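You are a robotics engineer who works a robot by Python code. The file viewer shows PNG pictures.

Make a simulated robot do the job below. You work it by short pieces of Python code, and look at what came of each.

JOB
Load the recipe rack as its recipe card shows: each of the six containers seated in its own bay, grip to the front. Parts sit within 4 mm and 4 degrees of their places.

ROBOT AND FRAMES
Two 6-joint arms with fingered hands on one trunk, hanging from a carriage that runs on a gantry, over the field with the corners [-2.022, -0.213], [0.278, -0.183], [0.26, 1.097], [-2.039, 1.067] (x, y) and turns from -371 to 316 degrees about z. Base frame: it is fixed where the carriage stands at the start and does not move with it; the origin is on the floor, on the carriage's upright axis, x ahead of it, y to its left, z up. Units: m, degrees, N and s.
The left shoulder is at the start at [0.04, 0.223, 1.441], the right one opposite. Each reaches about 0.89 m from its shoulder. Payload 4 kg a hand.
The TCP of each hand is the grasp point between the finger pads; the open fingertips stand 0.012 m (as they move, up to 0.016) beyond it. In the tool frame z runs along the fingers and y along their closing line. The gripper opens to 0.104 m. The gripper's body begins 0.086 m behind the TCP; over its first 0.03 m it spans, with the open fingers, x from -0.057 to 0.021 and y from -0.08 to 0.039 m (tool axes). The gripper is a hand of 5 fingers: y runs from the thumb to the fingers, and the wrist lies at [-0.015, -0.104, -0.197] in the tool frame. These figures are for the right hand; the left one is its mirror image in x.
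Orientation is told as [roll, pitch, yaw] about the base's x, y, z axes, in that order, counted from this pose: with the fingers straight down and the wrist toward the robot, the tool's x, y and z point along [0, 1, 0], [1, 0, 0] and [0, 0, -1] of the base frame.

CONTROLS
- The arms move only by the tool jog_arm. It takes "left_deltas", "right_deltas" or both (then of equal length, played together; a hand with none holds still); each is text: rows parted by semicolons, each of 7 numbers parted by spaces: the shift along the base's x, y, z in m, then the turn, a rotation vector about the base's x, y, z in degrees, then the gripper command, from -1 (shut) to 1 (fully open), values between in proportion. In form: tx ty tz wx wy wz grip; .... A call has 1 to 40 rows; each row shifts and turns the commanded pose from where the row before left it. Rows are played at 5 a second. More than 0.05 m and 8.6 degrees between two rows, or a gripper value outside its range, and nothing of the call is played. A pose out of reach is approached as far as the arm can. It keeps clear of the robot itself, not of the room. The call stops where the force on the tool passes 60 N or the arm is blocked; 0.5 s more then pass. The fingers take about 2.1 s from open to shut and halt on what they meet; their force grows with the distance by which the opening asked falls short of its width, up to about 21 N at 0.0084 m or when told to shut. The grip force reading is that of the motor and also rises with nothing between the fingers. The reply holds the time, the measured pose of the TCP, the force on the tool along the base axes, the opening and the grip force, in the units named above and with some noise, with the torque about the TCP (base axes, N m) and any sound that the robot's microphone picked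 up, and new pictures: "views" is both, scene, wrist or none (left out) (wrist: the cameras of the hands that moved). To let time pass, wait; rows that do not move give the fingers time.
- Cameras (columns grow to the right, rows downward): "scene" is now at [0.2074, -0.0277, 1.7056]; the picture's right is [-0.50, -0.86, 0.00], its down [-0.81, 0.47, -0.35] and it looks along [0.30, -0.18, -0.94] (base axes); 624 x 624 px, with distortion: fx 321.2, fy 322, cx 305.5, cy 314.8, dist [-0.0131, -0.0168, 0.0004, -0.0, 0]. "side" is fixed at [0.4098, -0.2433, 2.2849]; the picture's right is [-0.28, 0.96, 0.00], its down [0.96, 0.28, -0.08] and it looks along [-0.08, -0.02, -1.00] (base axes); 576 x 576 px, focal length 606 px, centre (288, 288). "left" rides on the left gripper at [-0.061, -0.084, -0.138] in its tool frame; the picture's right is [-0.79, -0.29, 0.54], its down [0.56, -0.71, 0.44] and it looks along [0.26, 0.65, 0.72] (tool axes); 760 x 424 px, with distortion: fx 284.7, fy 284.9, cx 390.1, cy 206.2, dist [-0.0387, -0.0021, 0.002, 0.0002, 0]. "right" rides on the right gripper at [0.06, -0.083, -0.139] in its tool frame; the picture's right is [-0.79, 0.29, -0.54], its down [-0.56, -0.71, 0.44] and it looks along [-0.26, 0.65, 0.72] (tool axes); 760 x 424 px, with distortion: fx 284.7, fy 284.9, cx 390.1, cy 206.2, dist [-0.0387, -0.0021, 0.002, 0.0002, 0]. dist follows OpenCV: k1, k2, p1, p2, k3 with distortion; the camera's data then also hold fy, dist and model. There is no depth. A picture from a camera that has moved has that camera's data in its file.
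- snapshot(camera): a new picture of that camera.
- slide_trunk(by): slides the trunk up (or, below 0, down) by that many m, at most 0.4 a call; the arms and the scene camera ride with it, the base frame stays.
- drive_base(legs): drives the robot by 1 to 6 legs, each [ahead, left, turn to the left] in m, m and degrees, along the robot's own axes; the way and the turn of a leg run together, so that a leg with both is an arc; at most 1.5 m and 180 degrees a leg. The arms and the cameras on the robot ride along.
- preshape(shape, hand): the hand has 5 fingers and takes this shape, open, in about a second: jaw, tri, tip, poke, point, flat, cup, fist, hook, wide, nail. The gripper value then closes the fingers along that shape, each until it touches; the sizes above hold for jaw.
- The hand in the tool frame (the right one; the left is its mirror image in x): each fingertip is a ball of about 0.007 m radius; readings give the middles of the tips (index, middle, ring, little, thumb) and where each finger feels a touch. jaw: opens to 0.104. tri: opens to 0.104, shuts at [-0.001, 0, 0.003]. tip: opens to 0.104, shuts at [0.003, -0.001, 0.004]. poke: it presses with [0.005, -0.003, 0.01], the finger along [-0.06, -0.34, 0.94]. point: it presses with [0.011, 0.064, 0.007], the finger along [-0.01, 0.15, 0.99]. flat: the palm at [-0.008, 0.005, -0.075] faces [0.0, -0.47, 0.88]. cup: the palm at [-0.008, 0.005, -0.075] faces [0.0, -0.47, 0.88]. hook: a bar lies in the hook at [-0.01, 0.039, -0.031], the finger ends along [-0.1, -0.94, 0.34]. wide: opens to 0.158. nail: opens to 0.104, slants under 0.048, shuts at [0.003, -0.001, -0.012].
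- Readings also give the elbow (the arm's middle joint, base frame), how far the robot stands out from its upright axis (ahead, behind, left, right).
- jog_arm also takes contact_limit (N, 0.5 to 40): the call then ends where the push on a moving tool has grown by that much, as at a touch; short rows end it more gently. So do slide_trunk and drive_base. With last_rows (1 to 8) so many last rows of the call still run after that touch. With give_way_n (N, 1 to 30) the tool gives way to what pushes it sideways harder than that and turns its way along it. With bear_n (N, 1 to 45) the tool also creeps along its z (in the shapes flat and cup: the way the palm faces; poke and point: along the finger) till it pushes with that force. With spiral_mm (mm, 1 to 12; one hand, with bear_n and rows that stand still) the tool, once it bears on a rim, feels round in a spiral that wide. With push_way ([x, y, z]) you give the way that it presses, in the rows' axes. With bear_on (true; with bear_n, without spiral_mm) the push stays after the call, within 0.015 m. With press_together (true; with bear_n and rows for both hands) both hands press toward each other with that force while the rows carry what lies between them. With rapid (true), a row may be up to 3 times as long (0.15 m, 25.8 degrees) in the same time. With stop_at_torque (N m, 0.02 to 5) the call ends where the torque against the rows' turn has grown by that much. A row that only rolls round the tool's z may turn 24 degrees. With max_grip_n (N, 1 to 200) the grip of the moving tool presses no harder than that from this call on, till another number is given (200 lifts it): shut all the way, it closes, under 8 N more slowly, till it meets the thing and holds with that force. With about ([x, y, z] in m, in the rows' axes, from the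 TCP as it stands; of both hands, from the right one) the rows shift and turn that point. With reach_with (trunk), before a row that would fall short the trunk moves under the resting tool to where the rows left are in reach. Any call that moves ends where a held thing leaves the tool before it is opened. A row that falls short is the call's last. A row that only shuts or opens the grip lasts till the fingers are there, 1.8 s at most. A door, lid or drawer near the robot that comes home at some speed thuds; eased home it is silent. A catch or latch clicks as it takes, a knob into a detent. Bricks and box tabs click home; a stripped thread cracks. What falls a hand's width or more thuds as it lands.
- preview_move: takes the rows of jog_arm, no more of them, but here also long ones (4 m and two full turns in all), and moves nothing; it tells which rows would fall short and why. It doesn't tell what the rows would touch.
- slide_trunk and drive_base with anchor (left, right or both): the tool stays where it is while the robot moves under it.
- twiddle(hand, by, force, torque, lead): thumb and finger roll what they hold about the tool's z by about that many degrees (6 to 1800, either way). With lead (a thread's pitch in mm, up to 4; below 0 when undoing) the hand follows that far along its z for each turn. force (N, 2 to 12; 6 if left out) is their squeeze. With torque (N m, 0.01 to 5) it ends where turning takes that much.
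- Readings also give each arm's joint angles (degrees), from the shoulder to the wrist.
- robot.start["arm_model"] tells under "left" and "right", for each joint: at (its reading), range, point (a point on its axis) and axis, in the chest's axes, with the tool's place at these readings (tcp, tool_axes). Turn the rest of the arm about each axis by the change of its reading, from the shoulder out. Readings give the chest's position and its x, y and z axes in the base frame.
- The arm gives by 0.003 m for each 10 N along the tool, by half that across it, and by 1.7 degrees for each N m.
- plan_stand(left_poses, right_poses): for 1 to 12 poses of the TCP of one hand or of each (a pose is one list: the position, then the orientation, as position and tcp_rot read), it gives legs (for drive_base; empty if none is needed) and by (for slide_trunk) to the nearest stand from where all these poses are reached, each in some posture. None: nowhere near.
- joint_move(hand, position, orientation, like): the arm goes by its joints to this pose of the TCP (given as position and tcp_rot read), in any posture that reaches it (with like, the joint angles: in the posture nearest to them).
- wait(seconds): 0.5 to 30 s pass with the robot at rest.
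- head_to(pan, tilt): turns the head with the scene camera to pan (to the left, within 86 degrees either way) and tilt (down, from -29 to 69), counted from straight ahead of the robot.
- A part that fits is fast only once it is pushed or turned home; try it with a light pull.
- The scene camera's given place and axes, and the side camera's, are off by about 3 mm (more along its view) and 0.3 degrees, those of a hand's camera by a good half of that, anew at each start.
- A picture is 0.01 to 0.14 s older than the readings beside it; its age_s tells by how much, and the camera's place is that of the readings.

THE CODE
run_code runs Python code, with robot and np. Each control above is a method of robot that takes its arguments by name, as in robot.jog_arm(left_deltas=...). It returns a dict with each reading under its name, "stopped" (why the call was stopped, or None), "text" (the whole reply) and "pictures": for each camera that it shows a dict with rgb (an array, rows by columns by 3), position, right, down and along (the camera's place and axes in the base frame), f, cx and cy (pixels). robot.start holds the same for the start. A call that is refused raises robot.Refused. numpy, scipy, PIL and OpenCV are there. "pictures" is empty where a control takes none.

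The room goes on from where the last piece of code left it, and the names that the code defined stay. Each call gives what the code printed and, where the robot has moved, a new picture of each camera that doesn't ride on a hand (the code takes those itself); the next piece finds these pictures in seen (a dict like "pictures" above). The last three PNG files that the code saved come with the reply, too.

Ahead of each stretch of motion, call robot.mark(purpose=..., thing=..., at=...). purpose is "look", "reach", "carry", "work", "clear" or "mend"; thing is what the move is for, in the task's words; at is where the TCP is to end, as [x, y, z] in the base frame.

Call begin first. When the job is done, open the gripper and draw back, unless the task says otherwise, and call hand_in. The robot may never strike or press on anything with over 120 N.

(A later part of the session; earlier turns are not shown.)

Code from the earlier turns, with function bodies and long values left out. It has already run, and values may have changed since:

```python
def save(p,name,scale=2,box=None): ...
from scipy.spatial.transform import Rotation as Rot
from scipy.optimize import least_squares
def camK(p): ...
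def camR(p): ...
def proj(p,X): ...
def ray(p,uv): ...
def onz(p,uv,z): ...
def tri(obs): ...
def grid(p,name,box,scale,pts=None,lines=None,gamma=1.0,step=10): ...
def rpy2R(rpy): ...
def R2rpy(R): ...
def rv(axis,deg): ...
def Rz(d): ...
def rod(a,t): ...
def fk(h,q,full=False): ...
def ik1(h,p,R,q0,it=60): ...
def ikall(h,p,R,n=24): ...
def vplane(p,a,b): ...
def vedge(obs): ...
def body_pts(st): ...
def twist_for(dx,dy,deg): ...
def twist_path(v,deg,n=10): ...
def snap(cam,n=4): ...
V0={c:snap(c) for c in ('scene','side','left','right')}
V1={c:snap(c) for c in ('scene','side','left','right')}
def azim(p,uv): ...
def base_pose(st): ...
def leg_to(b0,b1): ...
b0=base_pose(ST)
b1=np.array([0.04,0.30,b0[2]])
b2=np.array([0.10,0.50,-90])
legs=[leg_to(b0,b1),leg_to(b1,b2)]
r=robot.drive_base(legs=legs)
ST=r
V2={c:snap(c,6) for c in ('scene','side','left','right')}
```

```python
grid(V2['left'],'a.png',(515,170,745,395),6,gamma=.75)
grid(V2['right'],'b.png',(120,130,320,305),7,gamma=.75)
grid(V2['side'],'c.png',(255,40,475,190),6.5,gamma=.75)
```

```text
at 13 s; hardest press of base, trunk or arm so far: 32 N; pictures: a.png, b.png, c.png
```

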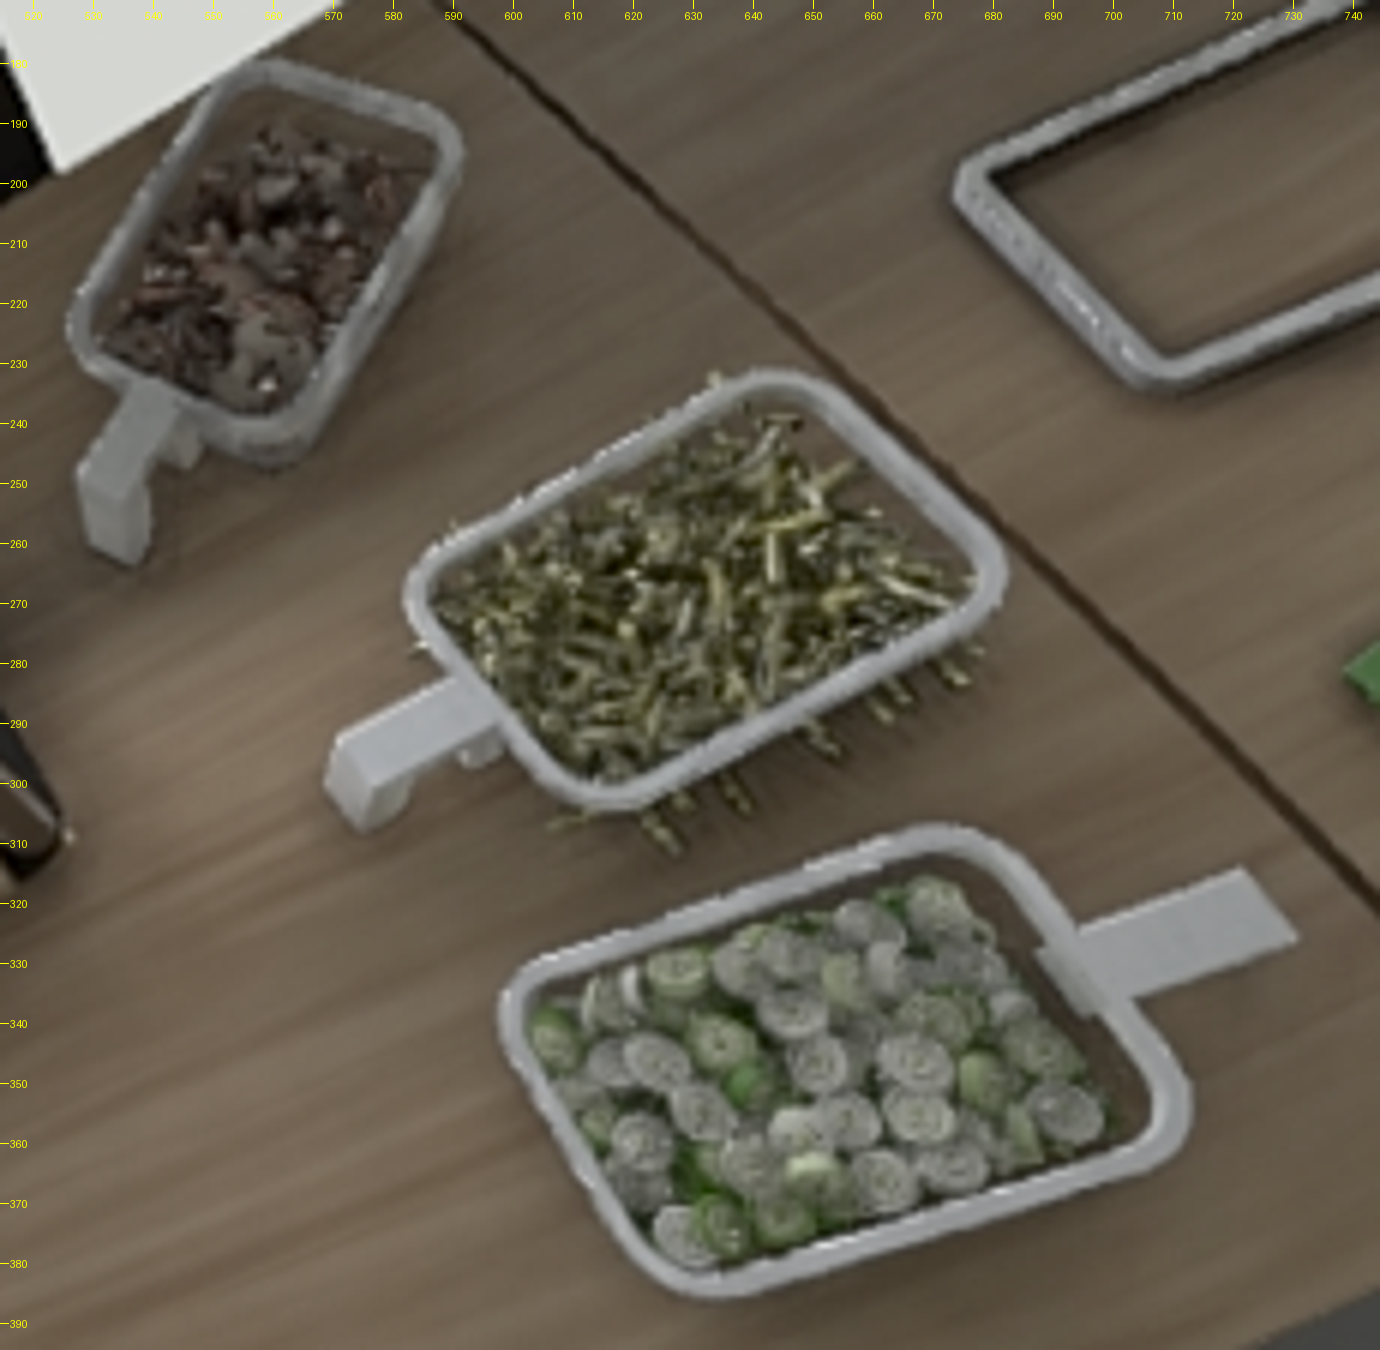

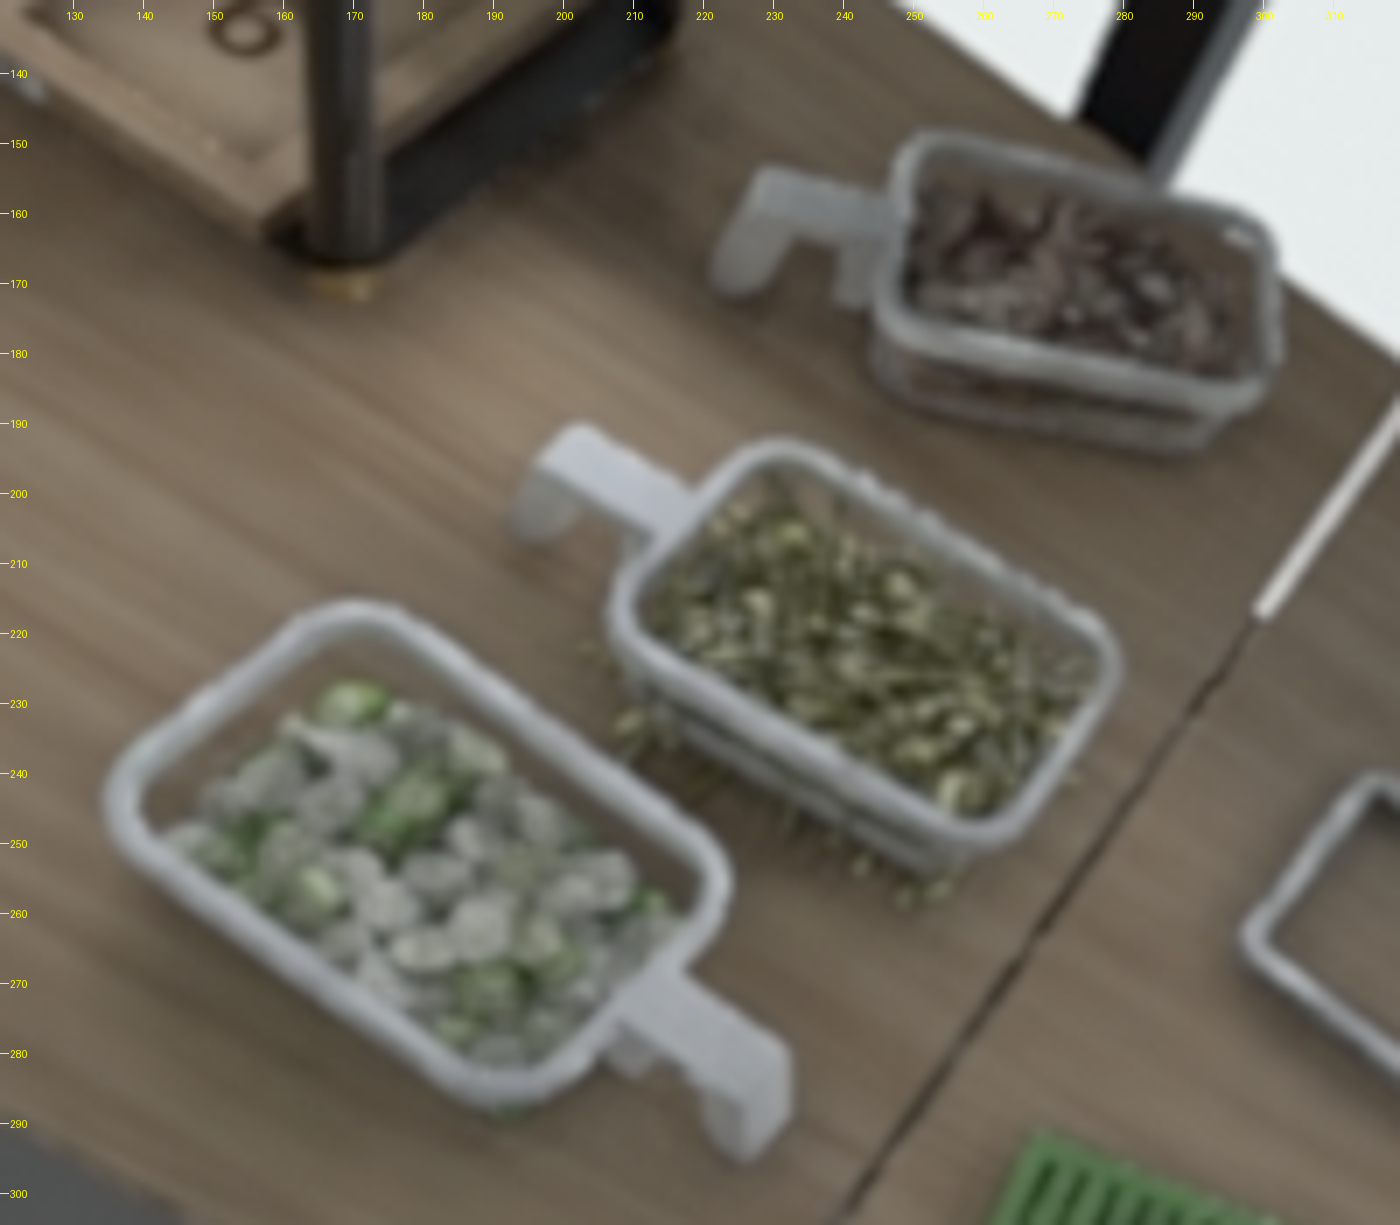

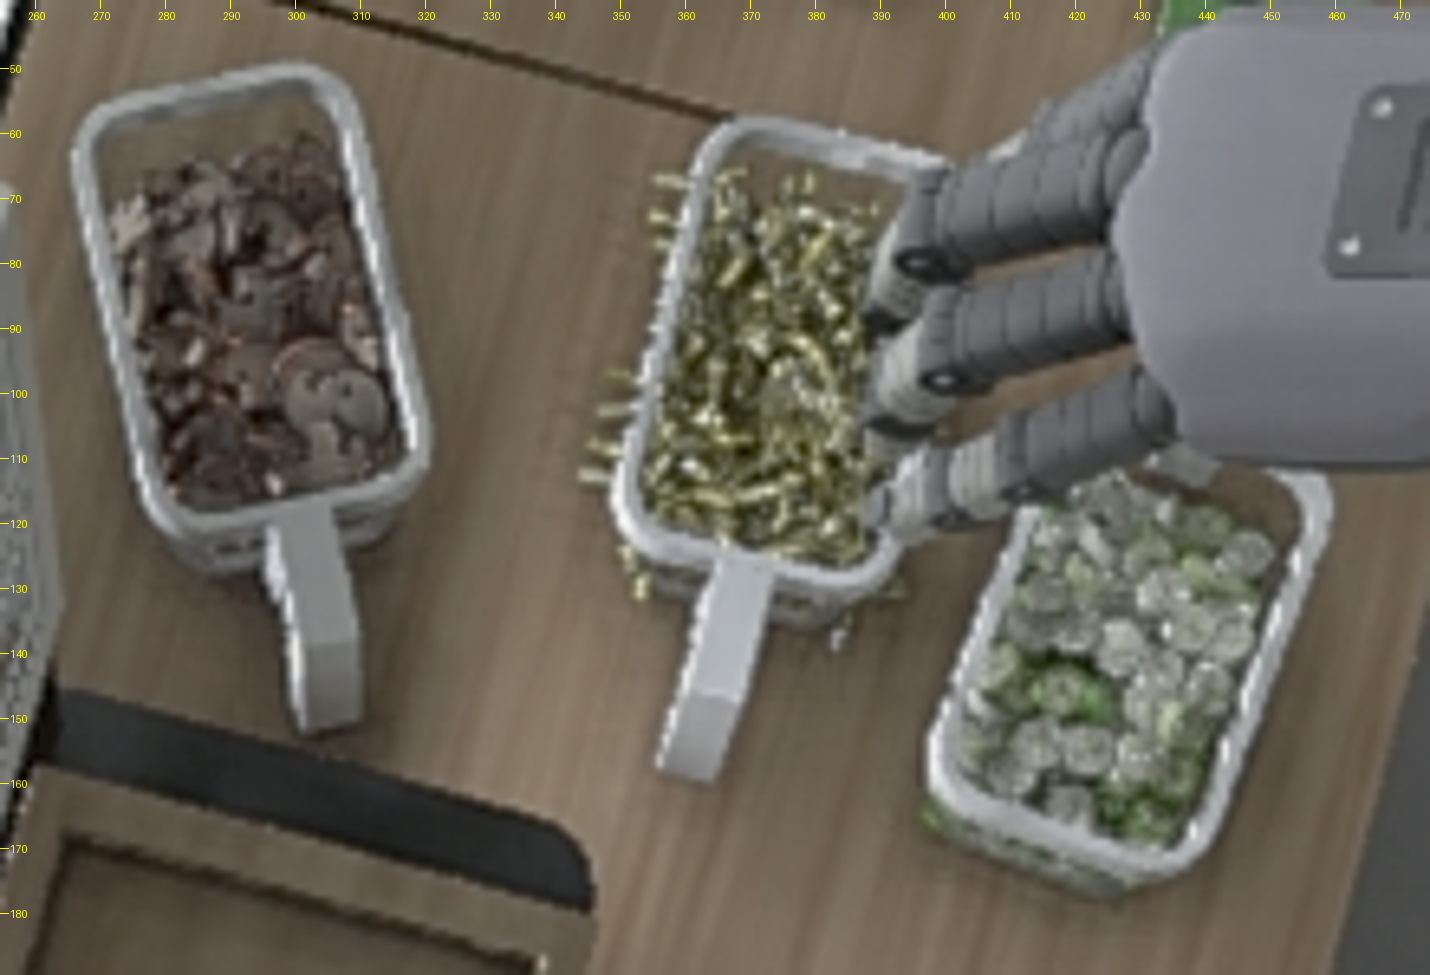

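```python
s2,d2,l2,r2=V2['scene'],V2['side'],V2['left'],V2['right']
def px(box,sc,x,y): return (box[0]+x/sc-.5,box[1]+y/sc-.5)
L_=lambda x,y:(l2,px((515,170),6,x,y)); R_=lambda x,y:(r2,px((120,130),7,x,y)); D_=lambda x,y:(d2,px((255,40),6.5,x,y)); S_=lambda x,y:(s2,px((250,270),4.2,x,y))
print('spr top far',tri([L_(337,738),D_(678,688),R_(580,424),S_(459,403)]))
print('spr top near',tri([L_(372,787),D_(737,702),R_(537,470),S_(462,428)]))
print('spr bot near',tri([L_(362,832),D_(712,783),R_(508,528),S_(438,473)]))
print('spr bot far',tri([L_(326,778),D_(657,770)]))
print('spr root far',tri([L_(452,677),D_(716,558),R_(692,490),S_(524,402)]))
print('oni top far',tri([L_(1243,866),R_(787,1045),S_(779,612)]))
print('oni top near',tri([L_(1299,938),R_(745,1100),S_(783,640)]))
print('oni root far',tri([L_(1078,932),R_(683,970),S_(706,603)]))
print('mush top near',tri([L_(122,500),D_(358,642),S_(430,268)]))
print('mush top far',tri([L_(78,468),D_(300,652),R_(765,165),S_(412,252)]))
print('mush bot near',tri([L_(133,567),D_(361,722),S_(415,323)]))
print('table gap',tri([(s2,px((250,270),4.2,692,155)),(l2,(1166/2,329/2)),(r2,(648/2,367/2))]))
print('lower corner',tri([(s2,px((250,270),4.2,275,410)),R_(262,238),(V0['scene'],px((300,230),5.5,556,1140))]))
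grid(V2['right'],'a.png',(0,0,240,180),6,gamma=.7)
grid(V2['left'],'b.png',(340,210,540,390),7,gamma=.7)
grid(V1['scene'],'c.png',(300,330,570,624),5,gamma=.7)
```

```text
spr top far (array([-0.0496, -0.2111,  0.9328]), array([ 0.4, -1.6, -0. ,  1.4, -0.8, -0.9,  1.6,  1.1]))
spr top near (array([-0.0503, -0.1905,  0.9319]), array([ 1. , -1.3, -0.4,  1.6, -0.5, -1.7,  1.6,  1.5]))
spr bot near (array([-0.0409, -0.1891,  0.8695]), array([ 0.7, -1.2, -0.5,  1.1, -1.2, -0.7,  1.6,  0.6]))
spr bot far (array([-0.0386, -0.2089,  0.8801]), array([ 0.1, -0.4,  0.2,  0.3]))
spr root far (array([-0.0946, -0.211 ,  0.9391]), array([ 0.8, -1.6, -0. ,  2. , -0.6, -1. ,  1.6,  0.7]))
oni top far (array([-0.2416, -0.0655,  0.9345]), array([-0. , -0.6, -0.6, -0.2,  0.4,  0.6]))
oni top near (array([-0.2401, -0.0446,  0.9353]), array([ 0.1, -1.3, -1.2, -0.7,  0.6,  1.5]))
oni root far (array([-0.1974, -0.07  ,  0.9281]), array([ 0.2, -2.1, -1.9, -0.5,  0.5,  1.6]))
mush top near (array([-0.0317, -0.3223,  0.9434]), array([-0.4, -0.7,  0.4,  0.7,  0.8,  0.3]))
mush top far (array([-0.0246, -0.3434,  0.9351]), array([ 0.1,  0.1, -0.6,  0.7, -0.6, -0.6,  2.2,  0.2]))
mush bot near (array([-0.0242, -0.3167,  0.8788]), array([ 0.5, -0.8,  0.3,  0.9, -0. , -0.4]))
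table gap (array([-0.2861, -0.513 ,  0.8545]), array([ 0.6,  0.5, -0.4, -1. , -1. ,  0.2]))
lower corner (array([ 0.0866, -0.2238,  0.888 ]), array([-0.3,  1.6, -0.3, -0.4,  1.3, -0.1]))
at 13 s; hardest press of base, trunk or arm so far: 32 N; pictures: a.png, b.png, c.png
```

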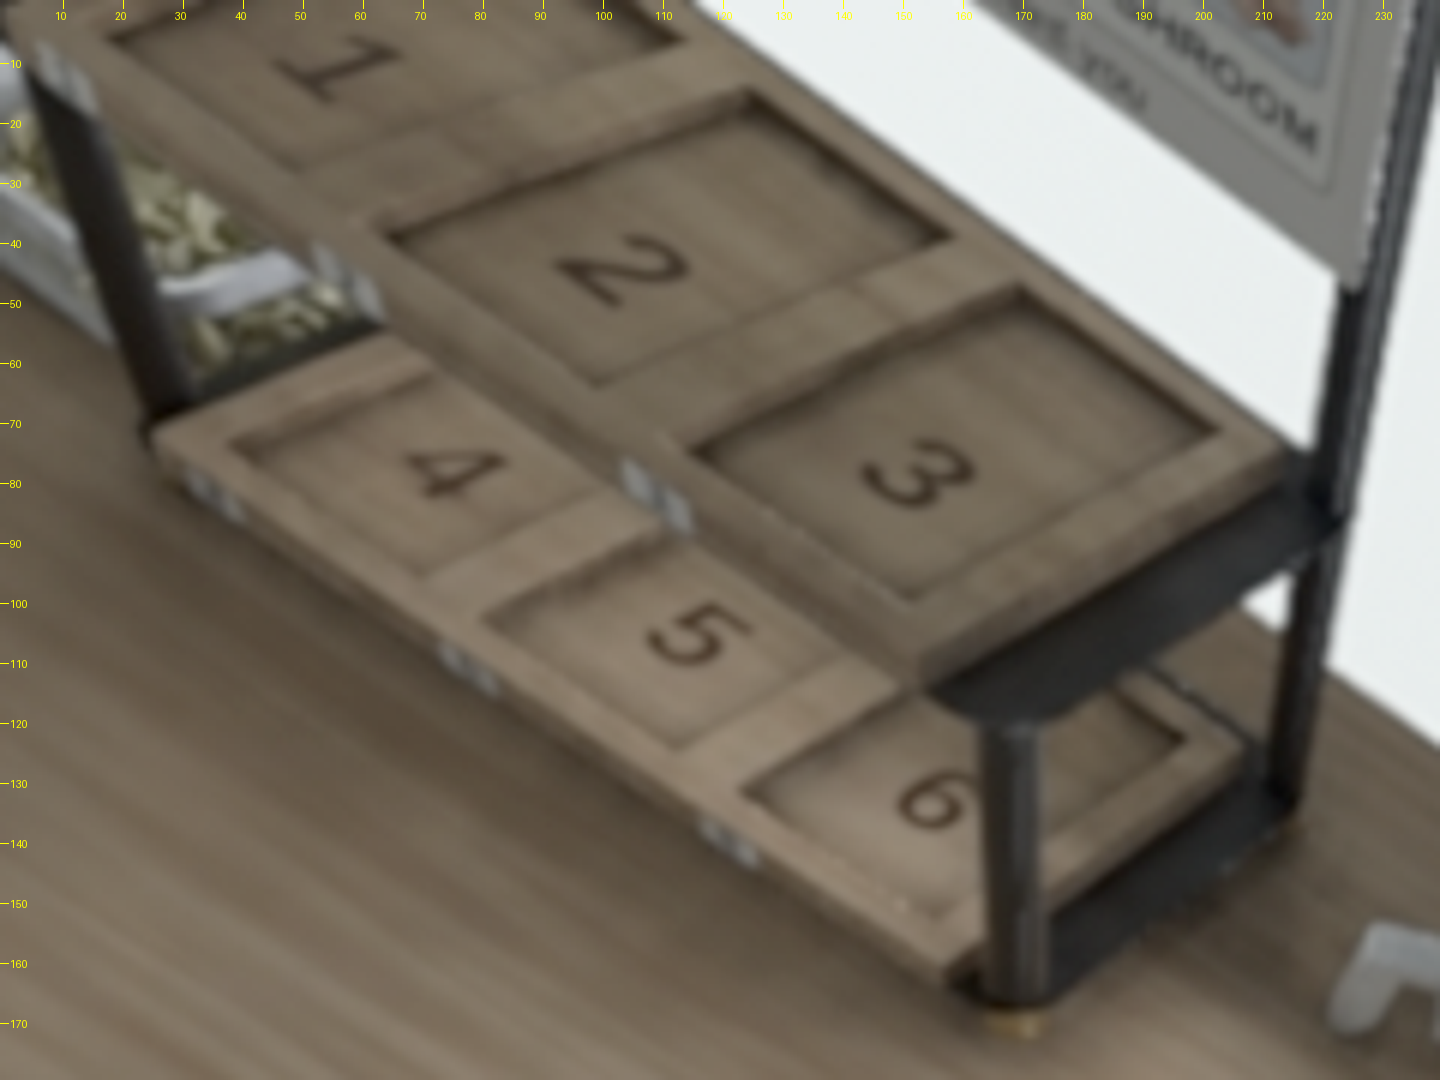

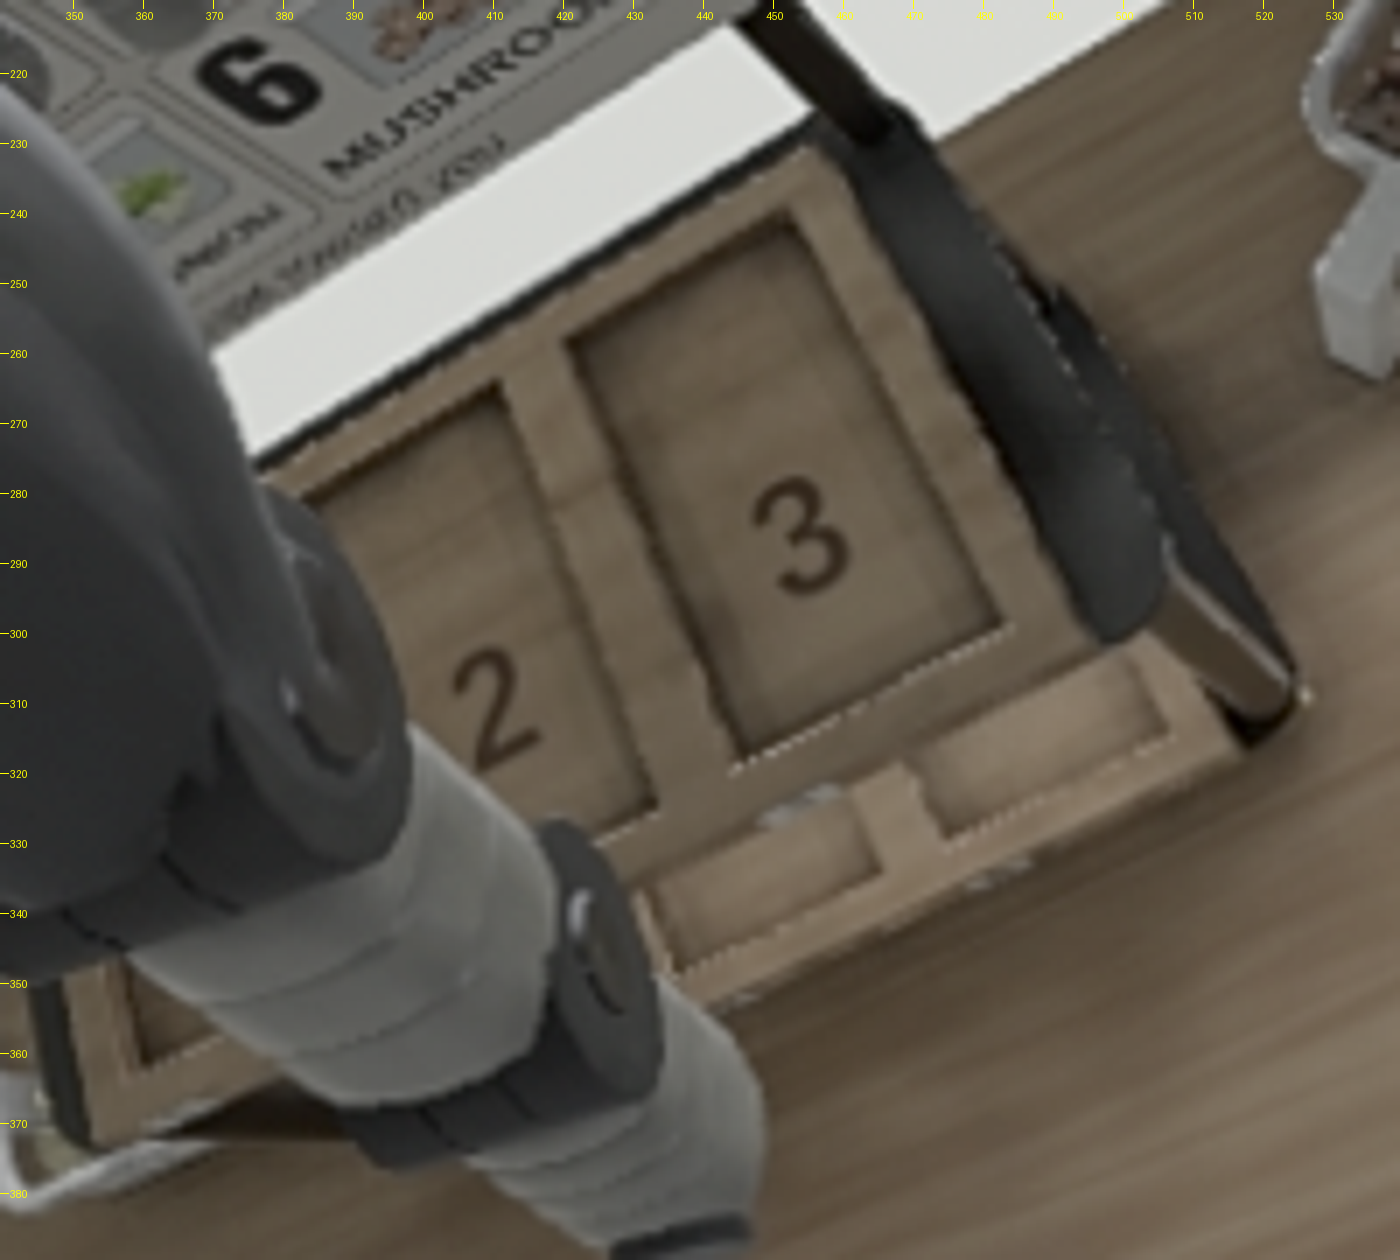

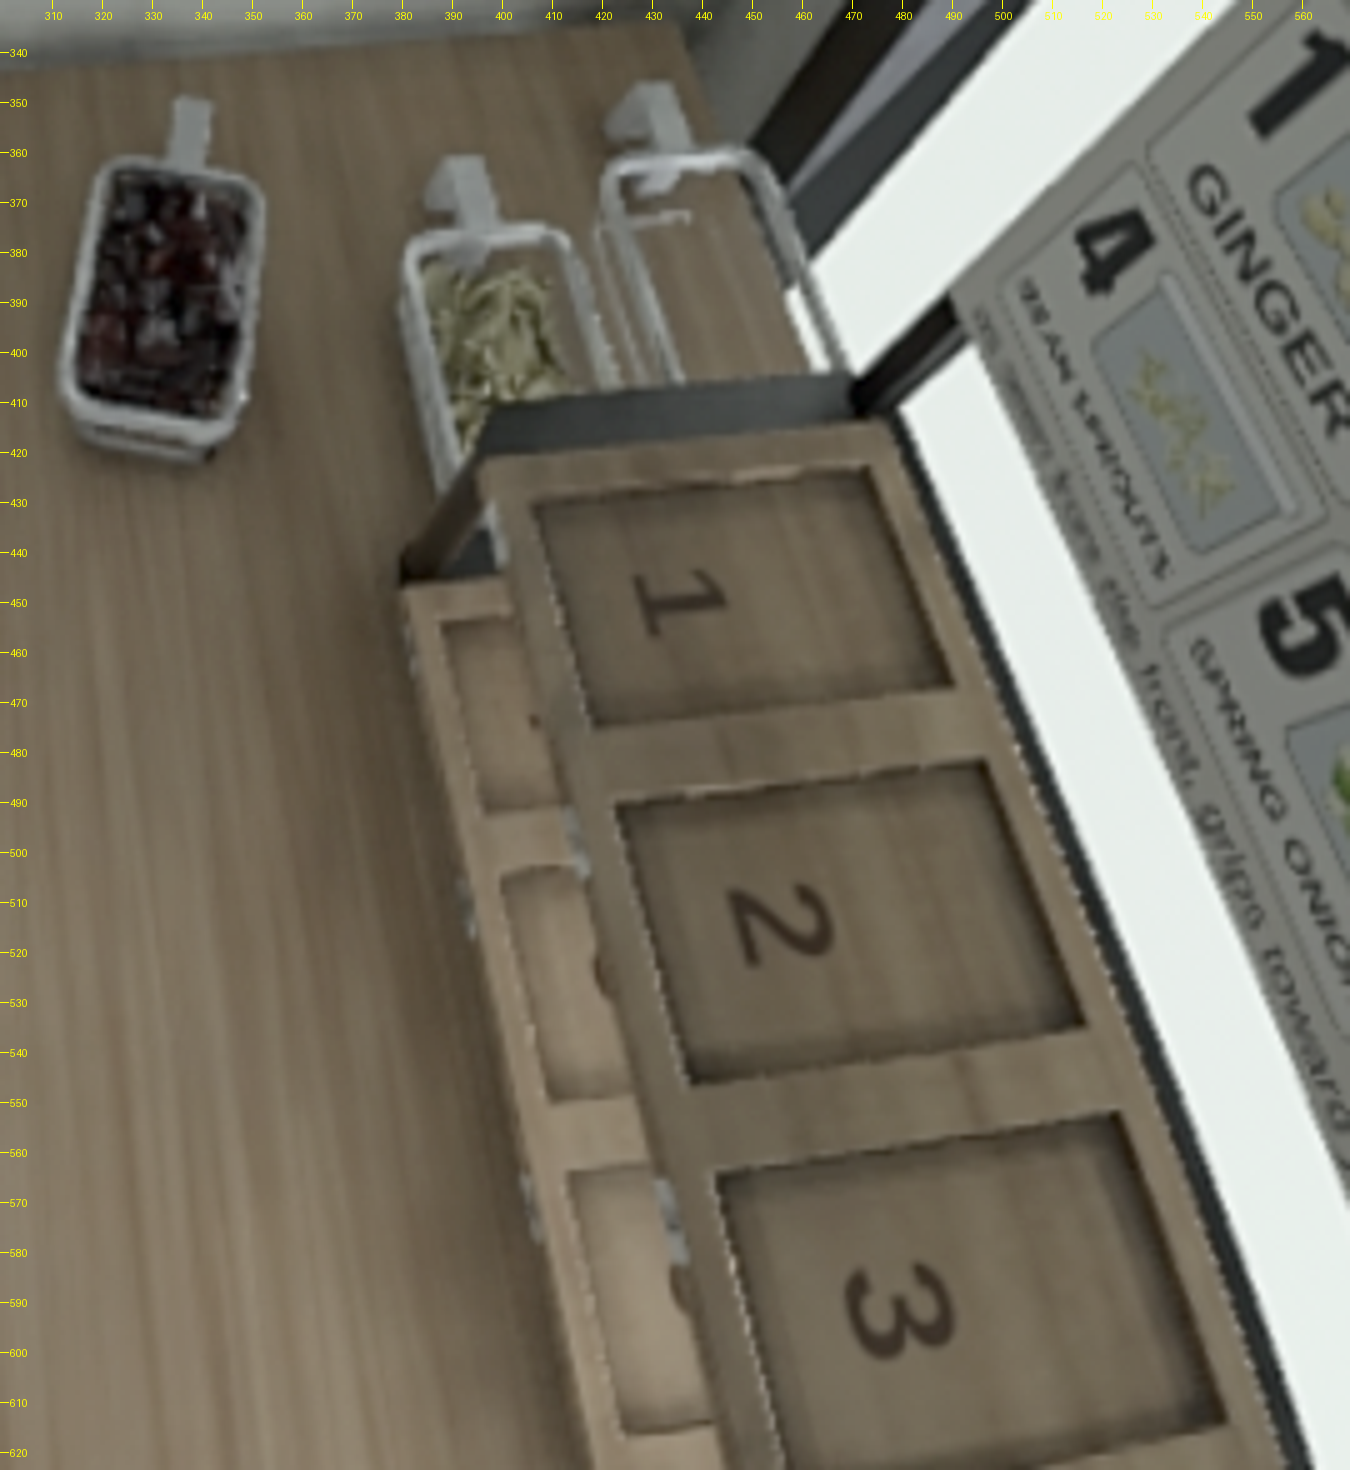

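```python
grid(V2['side'],'a.png',(195,140,360,375),6.5,gamma=.7)
grid(V0['right'],'b.png',(0,230,260,424),6,gamma=.7)
grid(V2['scene'],'c.png',(85,280,215,430),9,gamma=.7)
```

```text
at 13 s; hardest press of base, trunk or arm so far: 32 N; pictures: a.png, b.png, c.png
```

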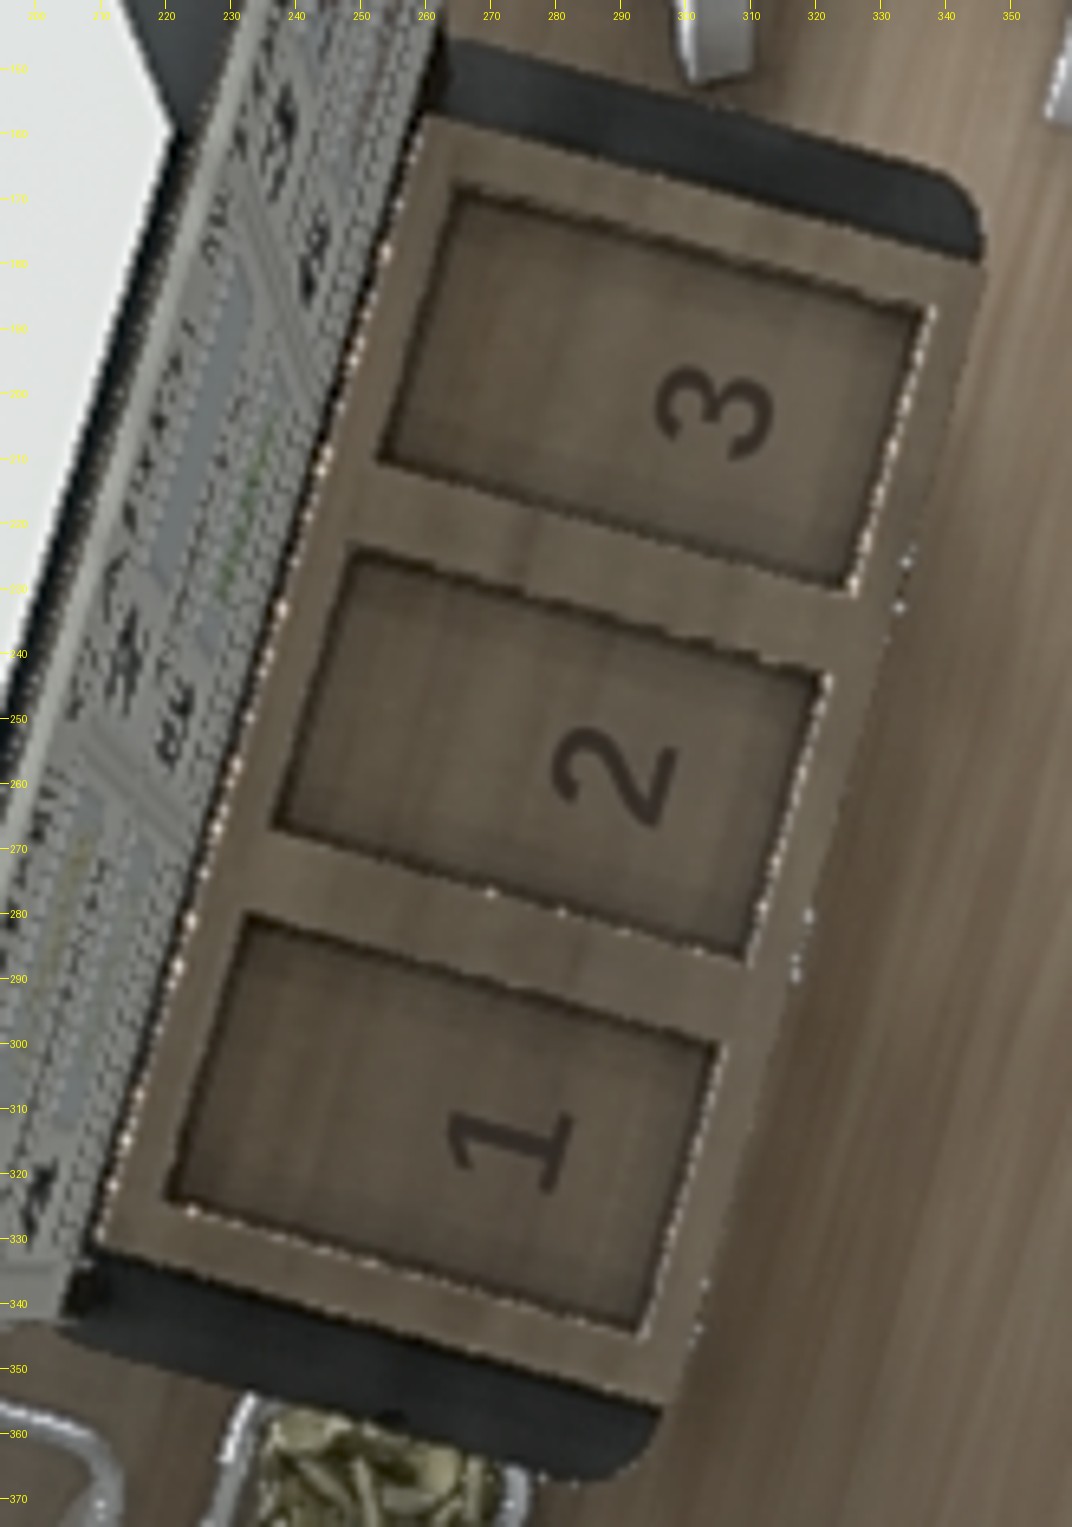

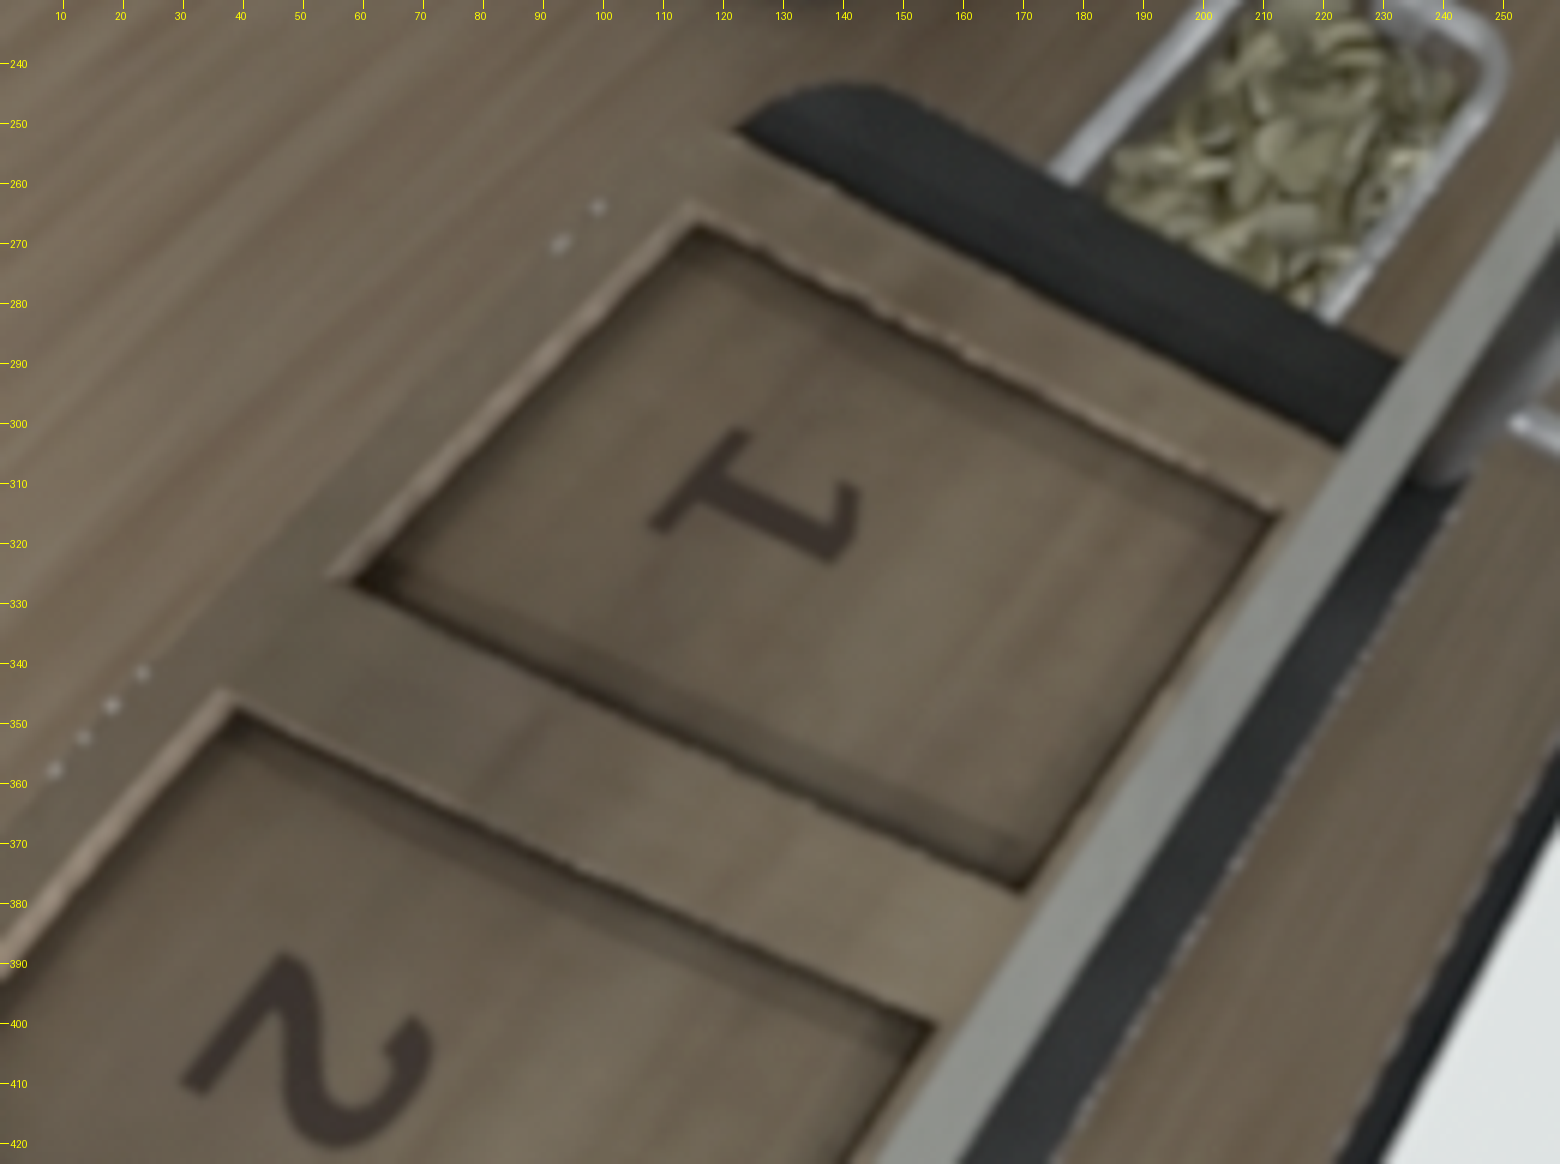

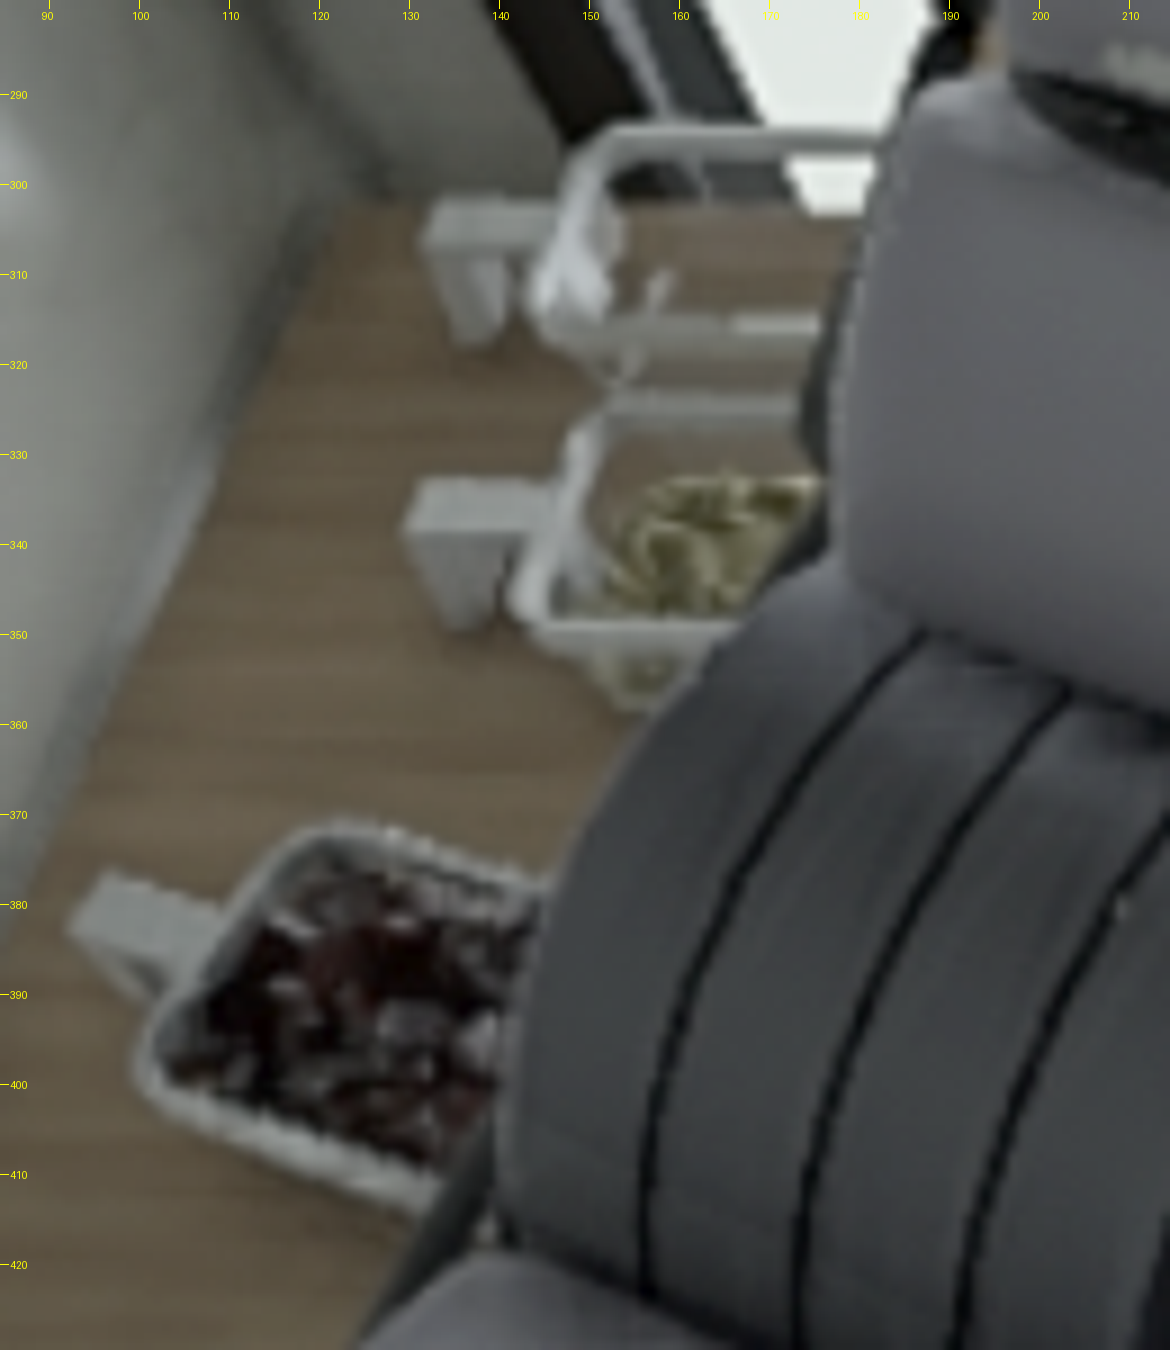

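```python
VIEWS={'s0':('scene',V0['scene']),'s1':('scene',V1['scene']),'s2':('scene',V2['scene']),'d':('side',V2['side']),
       'l0':('left',V0['left']),'l2':('left',V2['left']),'r0':('right',V0['right']),'r2':('right',V2['right'])}
OBS=[]
def add(view,box,sc,items):
    for k,(x,y) in items.items(): OBS.append((view,k,px(box,sc,x,y)))
add('s0',(300,230),5.5,{'1FL':(193,313),'1BL':(509,131),'1BR':(645,303),'1FR':(322,496),'2FL':(366,560),'2BL':(688,357),'2BR':(846,552),'2FR':(512,770),'3FL':(559,834),'3BL':(897,614),'3BR':(1067,830),'3FR':(724,1080),'4FL':(157,481),'4FR':(261,633),'5FL':(292,681),'5FR':(405,849),'6FL':(438,901),'6FR':(564,1086)})
add('s1',(300,330),5,{'1FL':(533,505),'1BL':(869,465),'1BR':(955,687),'1FR':(592,728),'2FL':(614,803),'2BL':(985,759),'2BR':(1087,1026),'2FR':(690,1086),'3FL':(714,1175),'3BL':(1120,1110),'3BR':(1229,1421),'4FL':(440,622),'4FR':(484,815),'5FL':(499,877),'5FR':(550,1104),'6FL':(565,1171),'6FR':(625,1437),
  'tomato:T+':(176,95),'tomato:T-':(212,99),'ginger:T+':(443,157),'ginger:T-':(482,155),'empty:T+':(630,83),'empty:T-':(669,81)})
add('l2',(340,210),7,{'3BL':(563,342),'3BR':(787,209),'3FR':(1008,624),'3FL':(738,771),'2BR':(499,379),'2FR':(660,808),'6FR':(1175,735),'6FL':(944,843),'5FR':(884,872),'5FL':(672,975),'1FL':(142,1070)})
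add('r2',(0,0),6,{'1FL':(103,38),'1BR':(690,40),'2FL':(382,238),'2BL':(748,86),'2BR':(957,236),'3FL':(686,452),'3BL':(1018,282),'3BR':(1224,431),'4FL':(225,444),'5FL':(480,620),'6FL':(738,792),'6BR':(1190,741)})
add('r0',(0,230),6,{'1FL':(696,218),'1BL':(1285,513),'1BR':(1023,896),'1FR':(347,581),'2FL':(231,704),'2BL':(940,1025)})
add('s2',(250,270),4.2,{'3BL':(125,60),'3BR':(255,61),'3FR':(251,237),'3FL':(108,236),'6FL':(130,388),'6FR':(252,389),
  'sprouts:T-':(459,403),'sprouts:T+':(462,428),'sprouts:B+':(438,473),'onion:T+':(779,612),'onion:T-':(783,640),'mush:T+':(430,268),'mush:T-':(412,252),'mush:B+':(415,323)})
add('d',(195,140),6.5,{'3BR':(453,182),'3FR':(930,310),'3FL':(851,597),'3BL':(375,461),'2BR':(349,544),'2FR':(826,676),'2FL':(746,964),'2BL':(269,826),'1BR':(243,910),'1FR':(721,1043),'1FL':(641,1335),'1BL':(163,1200)})
add('d',(255,40),6.5,{'sprouts:T-':(678,688),'sprouts:T+':(737,702),'sprouts:B+':(712,783),'sprouts:B-':(657,770),'mush:T+':(358,642),'mush:T-':(300,652),'mush:B+':(361,722)})
add('d',(140,330),6,{'empty:T-':(132,706),'empty:T+':(186,722),'ginger:T-':(508,698),'ginger:T+':(567,713),'tomato:T-':(880,957),'tomato:T+':(929,987)})
add('l2',(515,170),6,{'sprouts:T-':(337,738),'sprouts:T+':(372,787),'sprouts:B+':(362,832),'sprouts:B-':(326,778),'onion:T+':(1243,866),'onion:T-':(1299,938),'mush:T+':(122,500),'mush:T-':(78,468),'mush:B+':(133,567)})
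add('r2',(120,130),7,{'sprouts:T-':(580,424),'sprouts:T+':(537,470),'sprouts:B+':(508,528),'onion:T+':(787,1045),'onion:T-':(745,1100),'mush:T-':(765,165)})
add('l0',(510,190),5.5,{'tomato:T+':(179,495),'tomato:T-':(238,483),'ginger:T+':(678,405),'ginger:T-':(733,378),'empty:T+':(938,117),'empty:T-':(987,86)})
add('r0',(80,140),5.5,{'tomato:T+':(664,93),'tomato:T-':(695,128),'ginger:T+':(902,380),'ginger:T-':(946,404)})
add('s2',(85,280),9,{'empty:T-':(438,199),'empty:T+':(420,240),'ginger:T-':(425,478),'ginger:T+':(402,527),'tomato:T-':(108,873),'tomato:T+':(66,928)})
CAMS=['scene','side','left','right']
def corr(p,c):
    q=dict(p); R=camR(p); q['position']=np.array(p['position'])+c[:3]@R
    R2=Rot.from_rotvec(c[3:6]).as_matrix()@R; q['right'],q['down'],q['along']=R2
    return q
def pocket(rk,k):
    x0,y0,yaw,pitch,w,l,zu,zl=rk; n=int(k[0])-1
    loc=np.array([(1-n%3)*pitch+(w/2 if k[2]=='L' else -w/2),l/2 if k[1]=='F' else -l/2,0])
    return Rz(yaw)@loc+[x0,y0,zu if n<3 else zl]
free=sorted({k for v,k,u in OBS if ':' in k})
X0={k:(tri([(VIEWS[v][1],u) for v,kk,u in OBS if kk==k])[0]) for k in free}
vn=list(VIEWS)
def unpack(x):
    return x[:8],dict(zip(CAMS,x[8:32].reshape(4,6))),dict(zip(vn,x[32:32+6*len(vn)].reshape(-1,6))),dict(zip(free,x[32+6*len(vn):].reshape(-1,3)))
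def res(x):
    rk,cc,vc,X=unpack(x); out=[]
    cam={v:corr(VIEWS[v][1],cc[VIEWS[v][0]]+vc[v]) for v in vn}
    for v,k,u in OBS: out+=list((proj(cam[v],X[k] if ':' in k else pocket(rk,k))[0]-u)/0.4)
    for c in CAMS:
        s=1 if c in('scene','side') else .6
        out+=list(cc[c]/(s*np.array([.002,.002,.004,.004,.004,.004])))
    for v in vn: out+=list(vc[v]/np.array([.0005]*3+[.001]*3))
    return np.array(out)
x=np.r_[0.265,-0.305,1,.117,.09,.15,1.097,.897,np.zeros(24+6*len(vn)),np.concatenate([X0[k] for k in free])]
sol=least_squares(res,x,loss='soft_l1',x_scale='jac')
RK,CC,VC,XP=unpack(sol.x)
print('rack',RK); print('rms',np.sqrt(np.mean(sol.fun[:2*len(OBS)]**2))*.4)
for c in CC: print(c,CC[c][:3]*1000,np.degrees(CC[c][3:]))
for v in VC: print(v,VC[v][:3]*1000,np.degrees(VC[v][3:]))
for k in XP: print(k,XP[k])
cov=np.linalg.inv(sol.jac.T@sol.jac); print('sd',np.sqrt(np.diag(cov))[:8])
```

```text
rack [ 0.2647 -0.3027  0.8753  0.1165  0.09    0.1499  1.0988  0.9076]
rms 0.5442585833828714
scene [ 3.058   2.5506 -3.7144] [ 0.1074  0.0887 -0.19  ]
side [ 0.5687 -0.1116  1.4446] [ 0.1743 -0.0919  0.1549]
left [ 0.5162 -0.4247 -1.2144] [ 0.0254 -0.1827 -0.0052]
right [-0.144  -0.3476 -1.4642] [0.0627 0.2429 0.1646]
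s0 [-0.1102 -0.0411  0.0736] [-0.0053  0.0272  0.0052]
s1 [-0.0678  0.1339  0.3204] [-0.0108 -0.0157 -0.0363]
s2 [ 0.337  0.01  -0.604] [ 0.0238 -0.0042  0.0171]
d [ 0.0343 -0.007   0.0212] [ 0.0088 -0.0054  0.0081]
l0 [ 0.2623 -0.116  -0.1973] [-0.0085 -0.0888  0.0244]
l2 [-0.1571  0.0436  0.1419] [ 0.0131  0.0337 -0.0256]
r0 [-0.0465  0.0348  0.0443] [0.0132 0.0184 0.0178]
r2 [ 0.0215 -0.0943 -0.1003] [-0.003   0.0032  0.0013]
empty:T+ [ 0.7225 -0.4142  0.9355]
empty:T- [ 0.7235 -0.4348  0.9337]
ginger:T+ [ 0.681  -0.283   0.9349]
ginger:T- [ 0.6813 -0.3042  0.9346]
mush:B+ [-0.0251 -0.3156  0.8691]
mush:T+ [-0.0327 -0.3213  0.9351]
mush:T- [-0.0235 -0.3397  0.9324]
onion:T+ [-0.242  -0.0617  0.9359]
onion:T- [-0.2408 -0.0408  0.9356]
sprouts:B+ [-0.0404 -0.1857  0.8663]
sprouts:B- [-0.0396 -0.207   0.8691]
sprouts:T+ [-0.0492 -0.1872  0.9311]
sprouts:T- [-0.0491 -0.208   0.9296]
tomato:T+ [ 0.7369 -0.127   0.9337]
tomato:T- [ 0.7306 -0.1473  0.9346]
sd [0.0009 0.0013 0.1175 0.0004 0.0003 0.0005 0.0024 0.0031]
at 13 s; hardest press of base, trunk or arm so far: 32 N; pictures: none, as the robot has not moved
```

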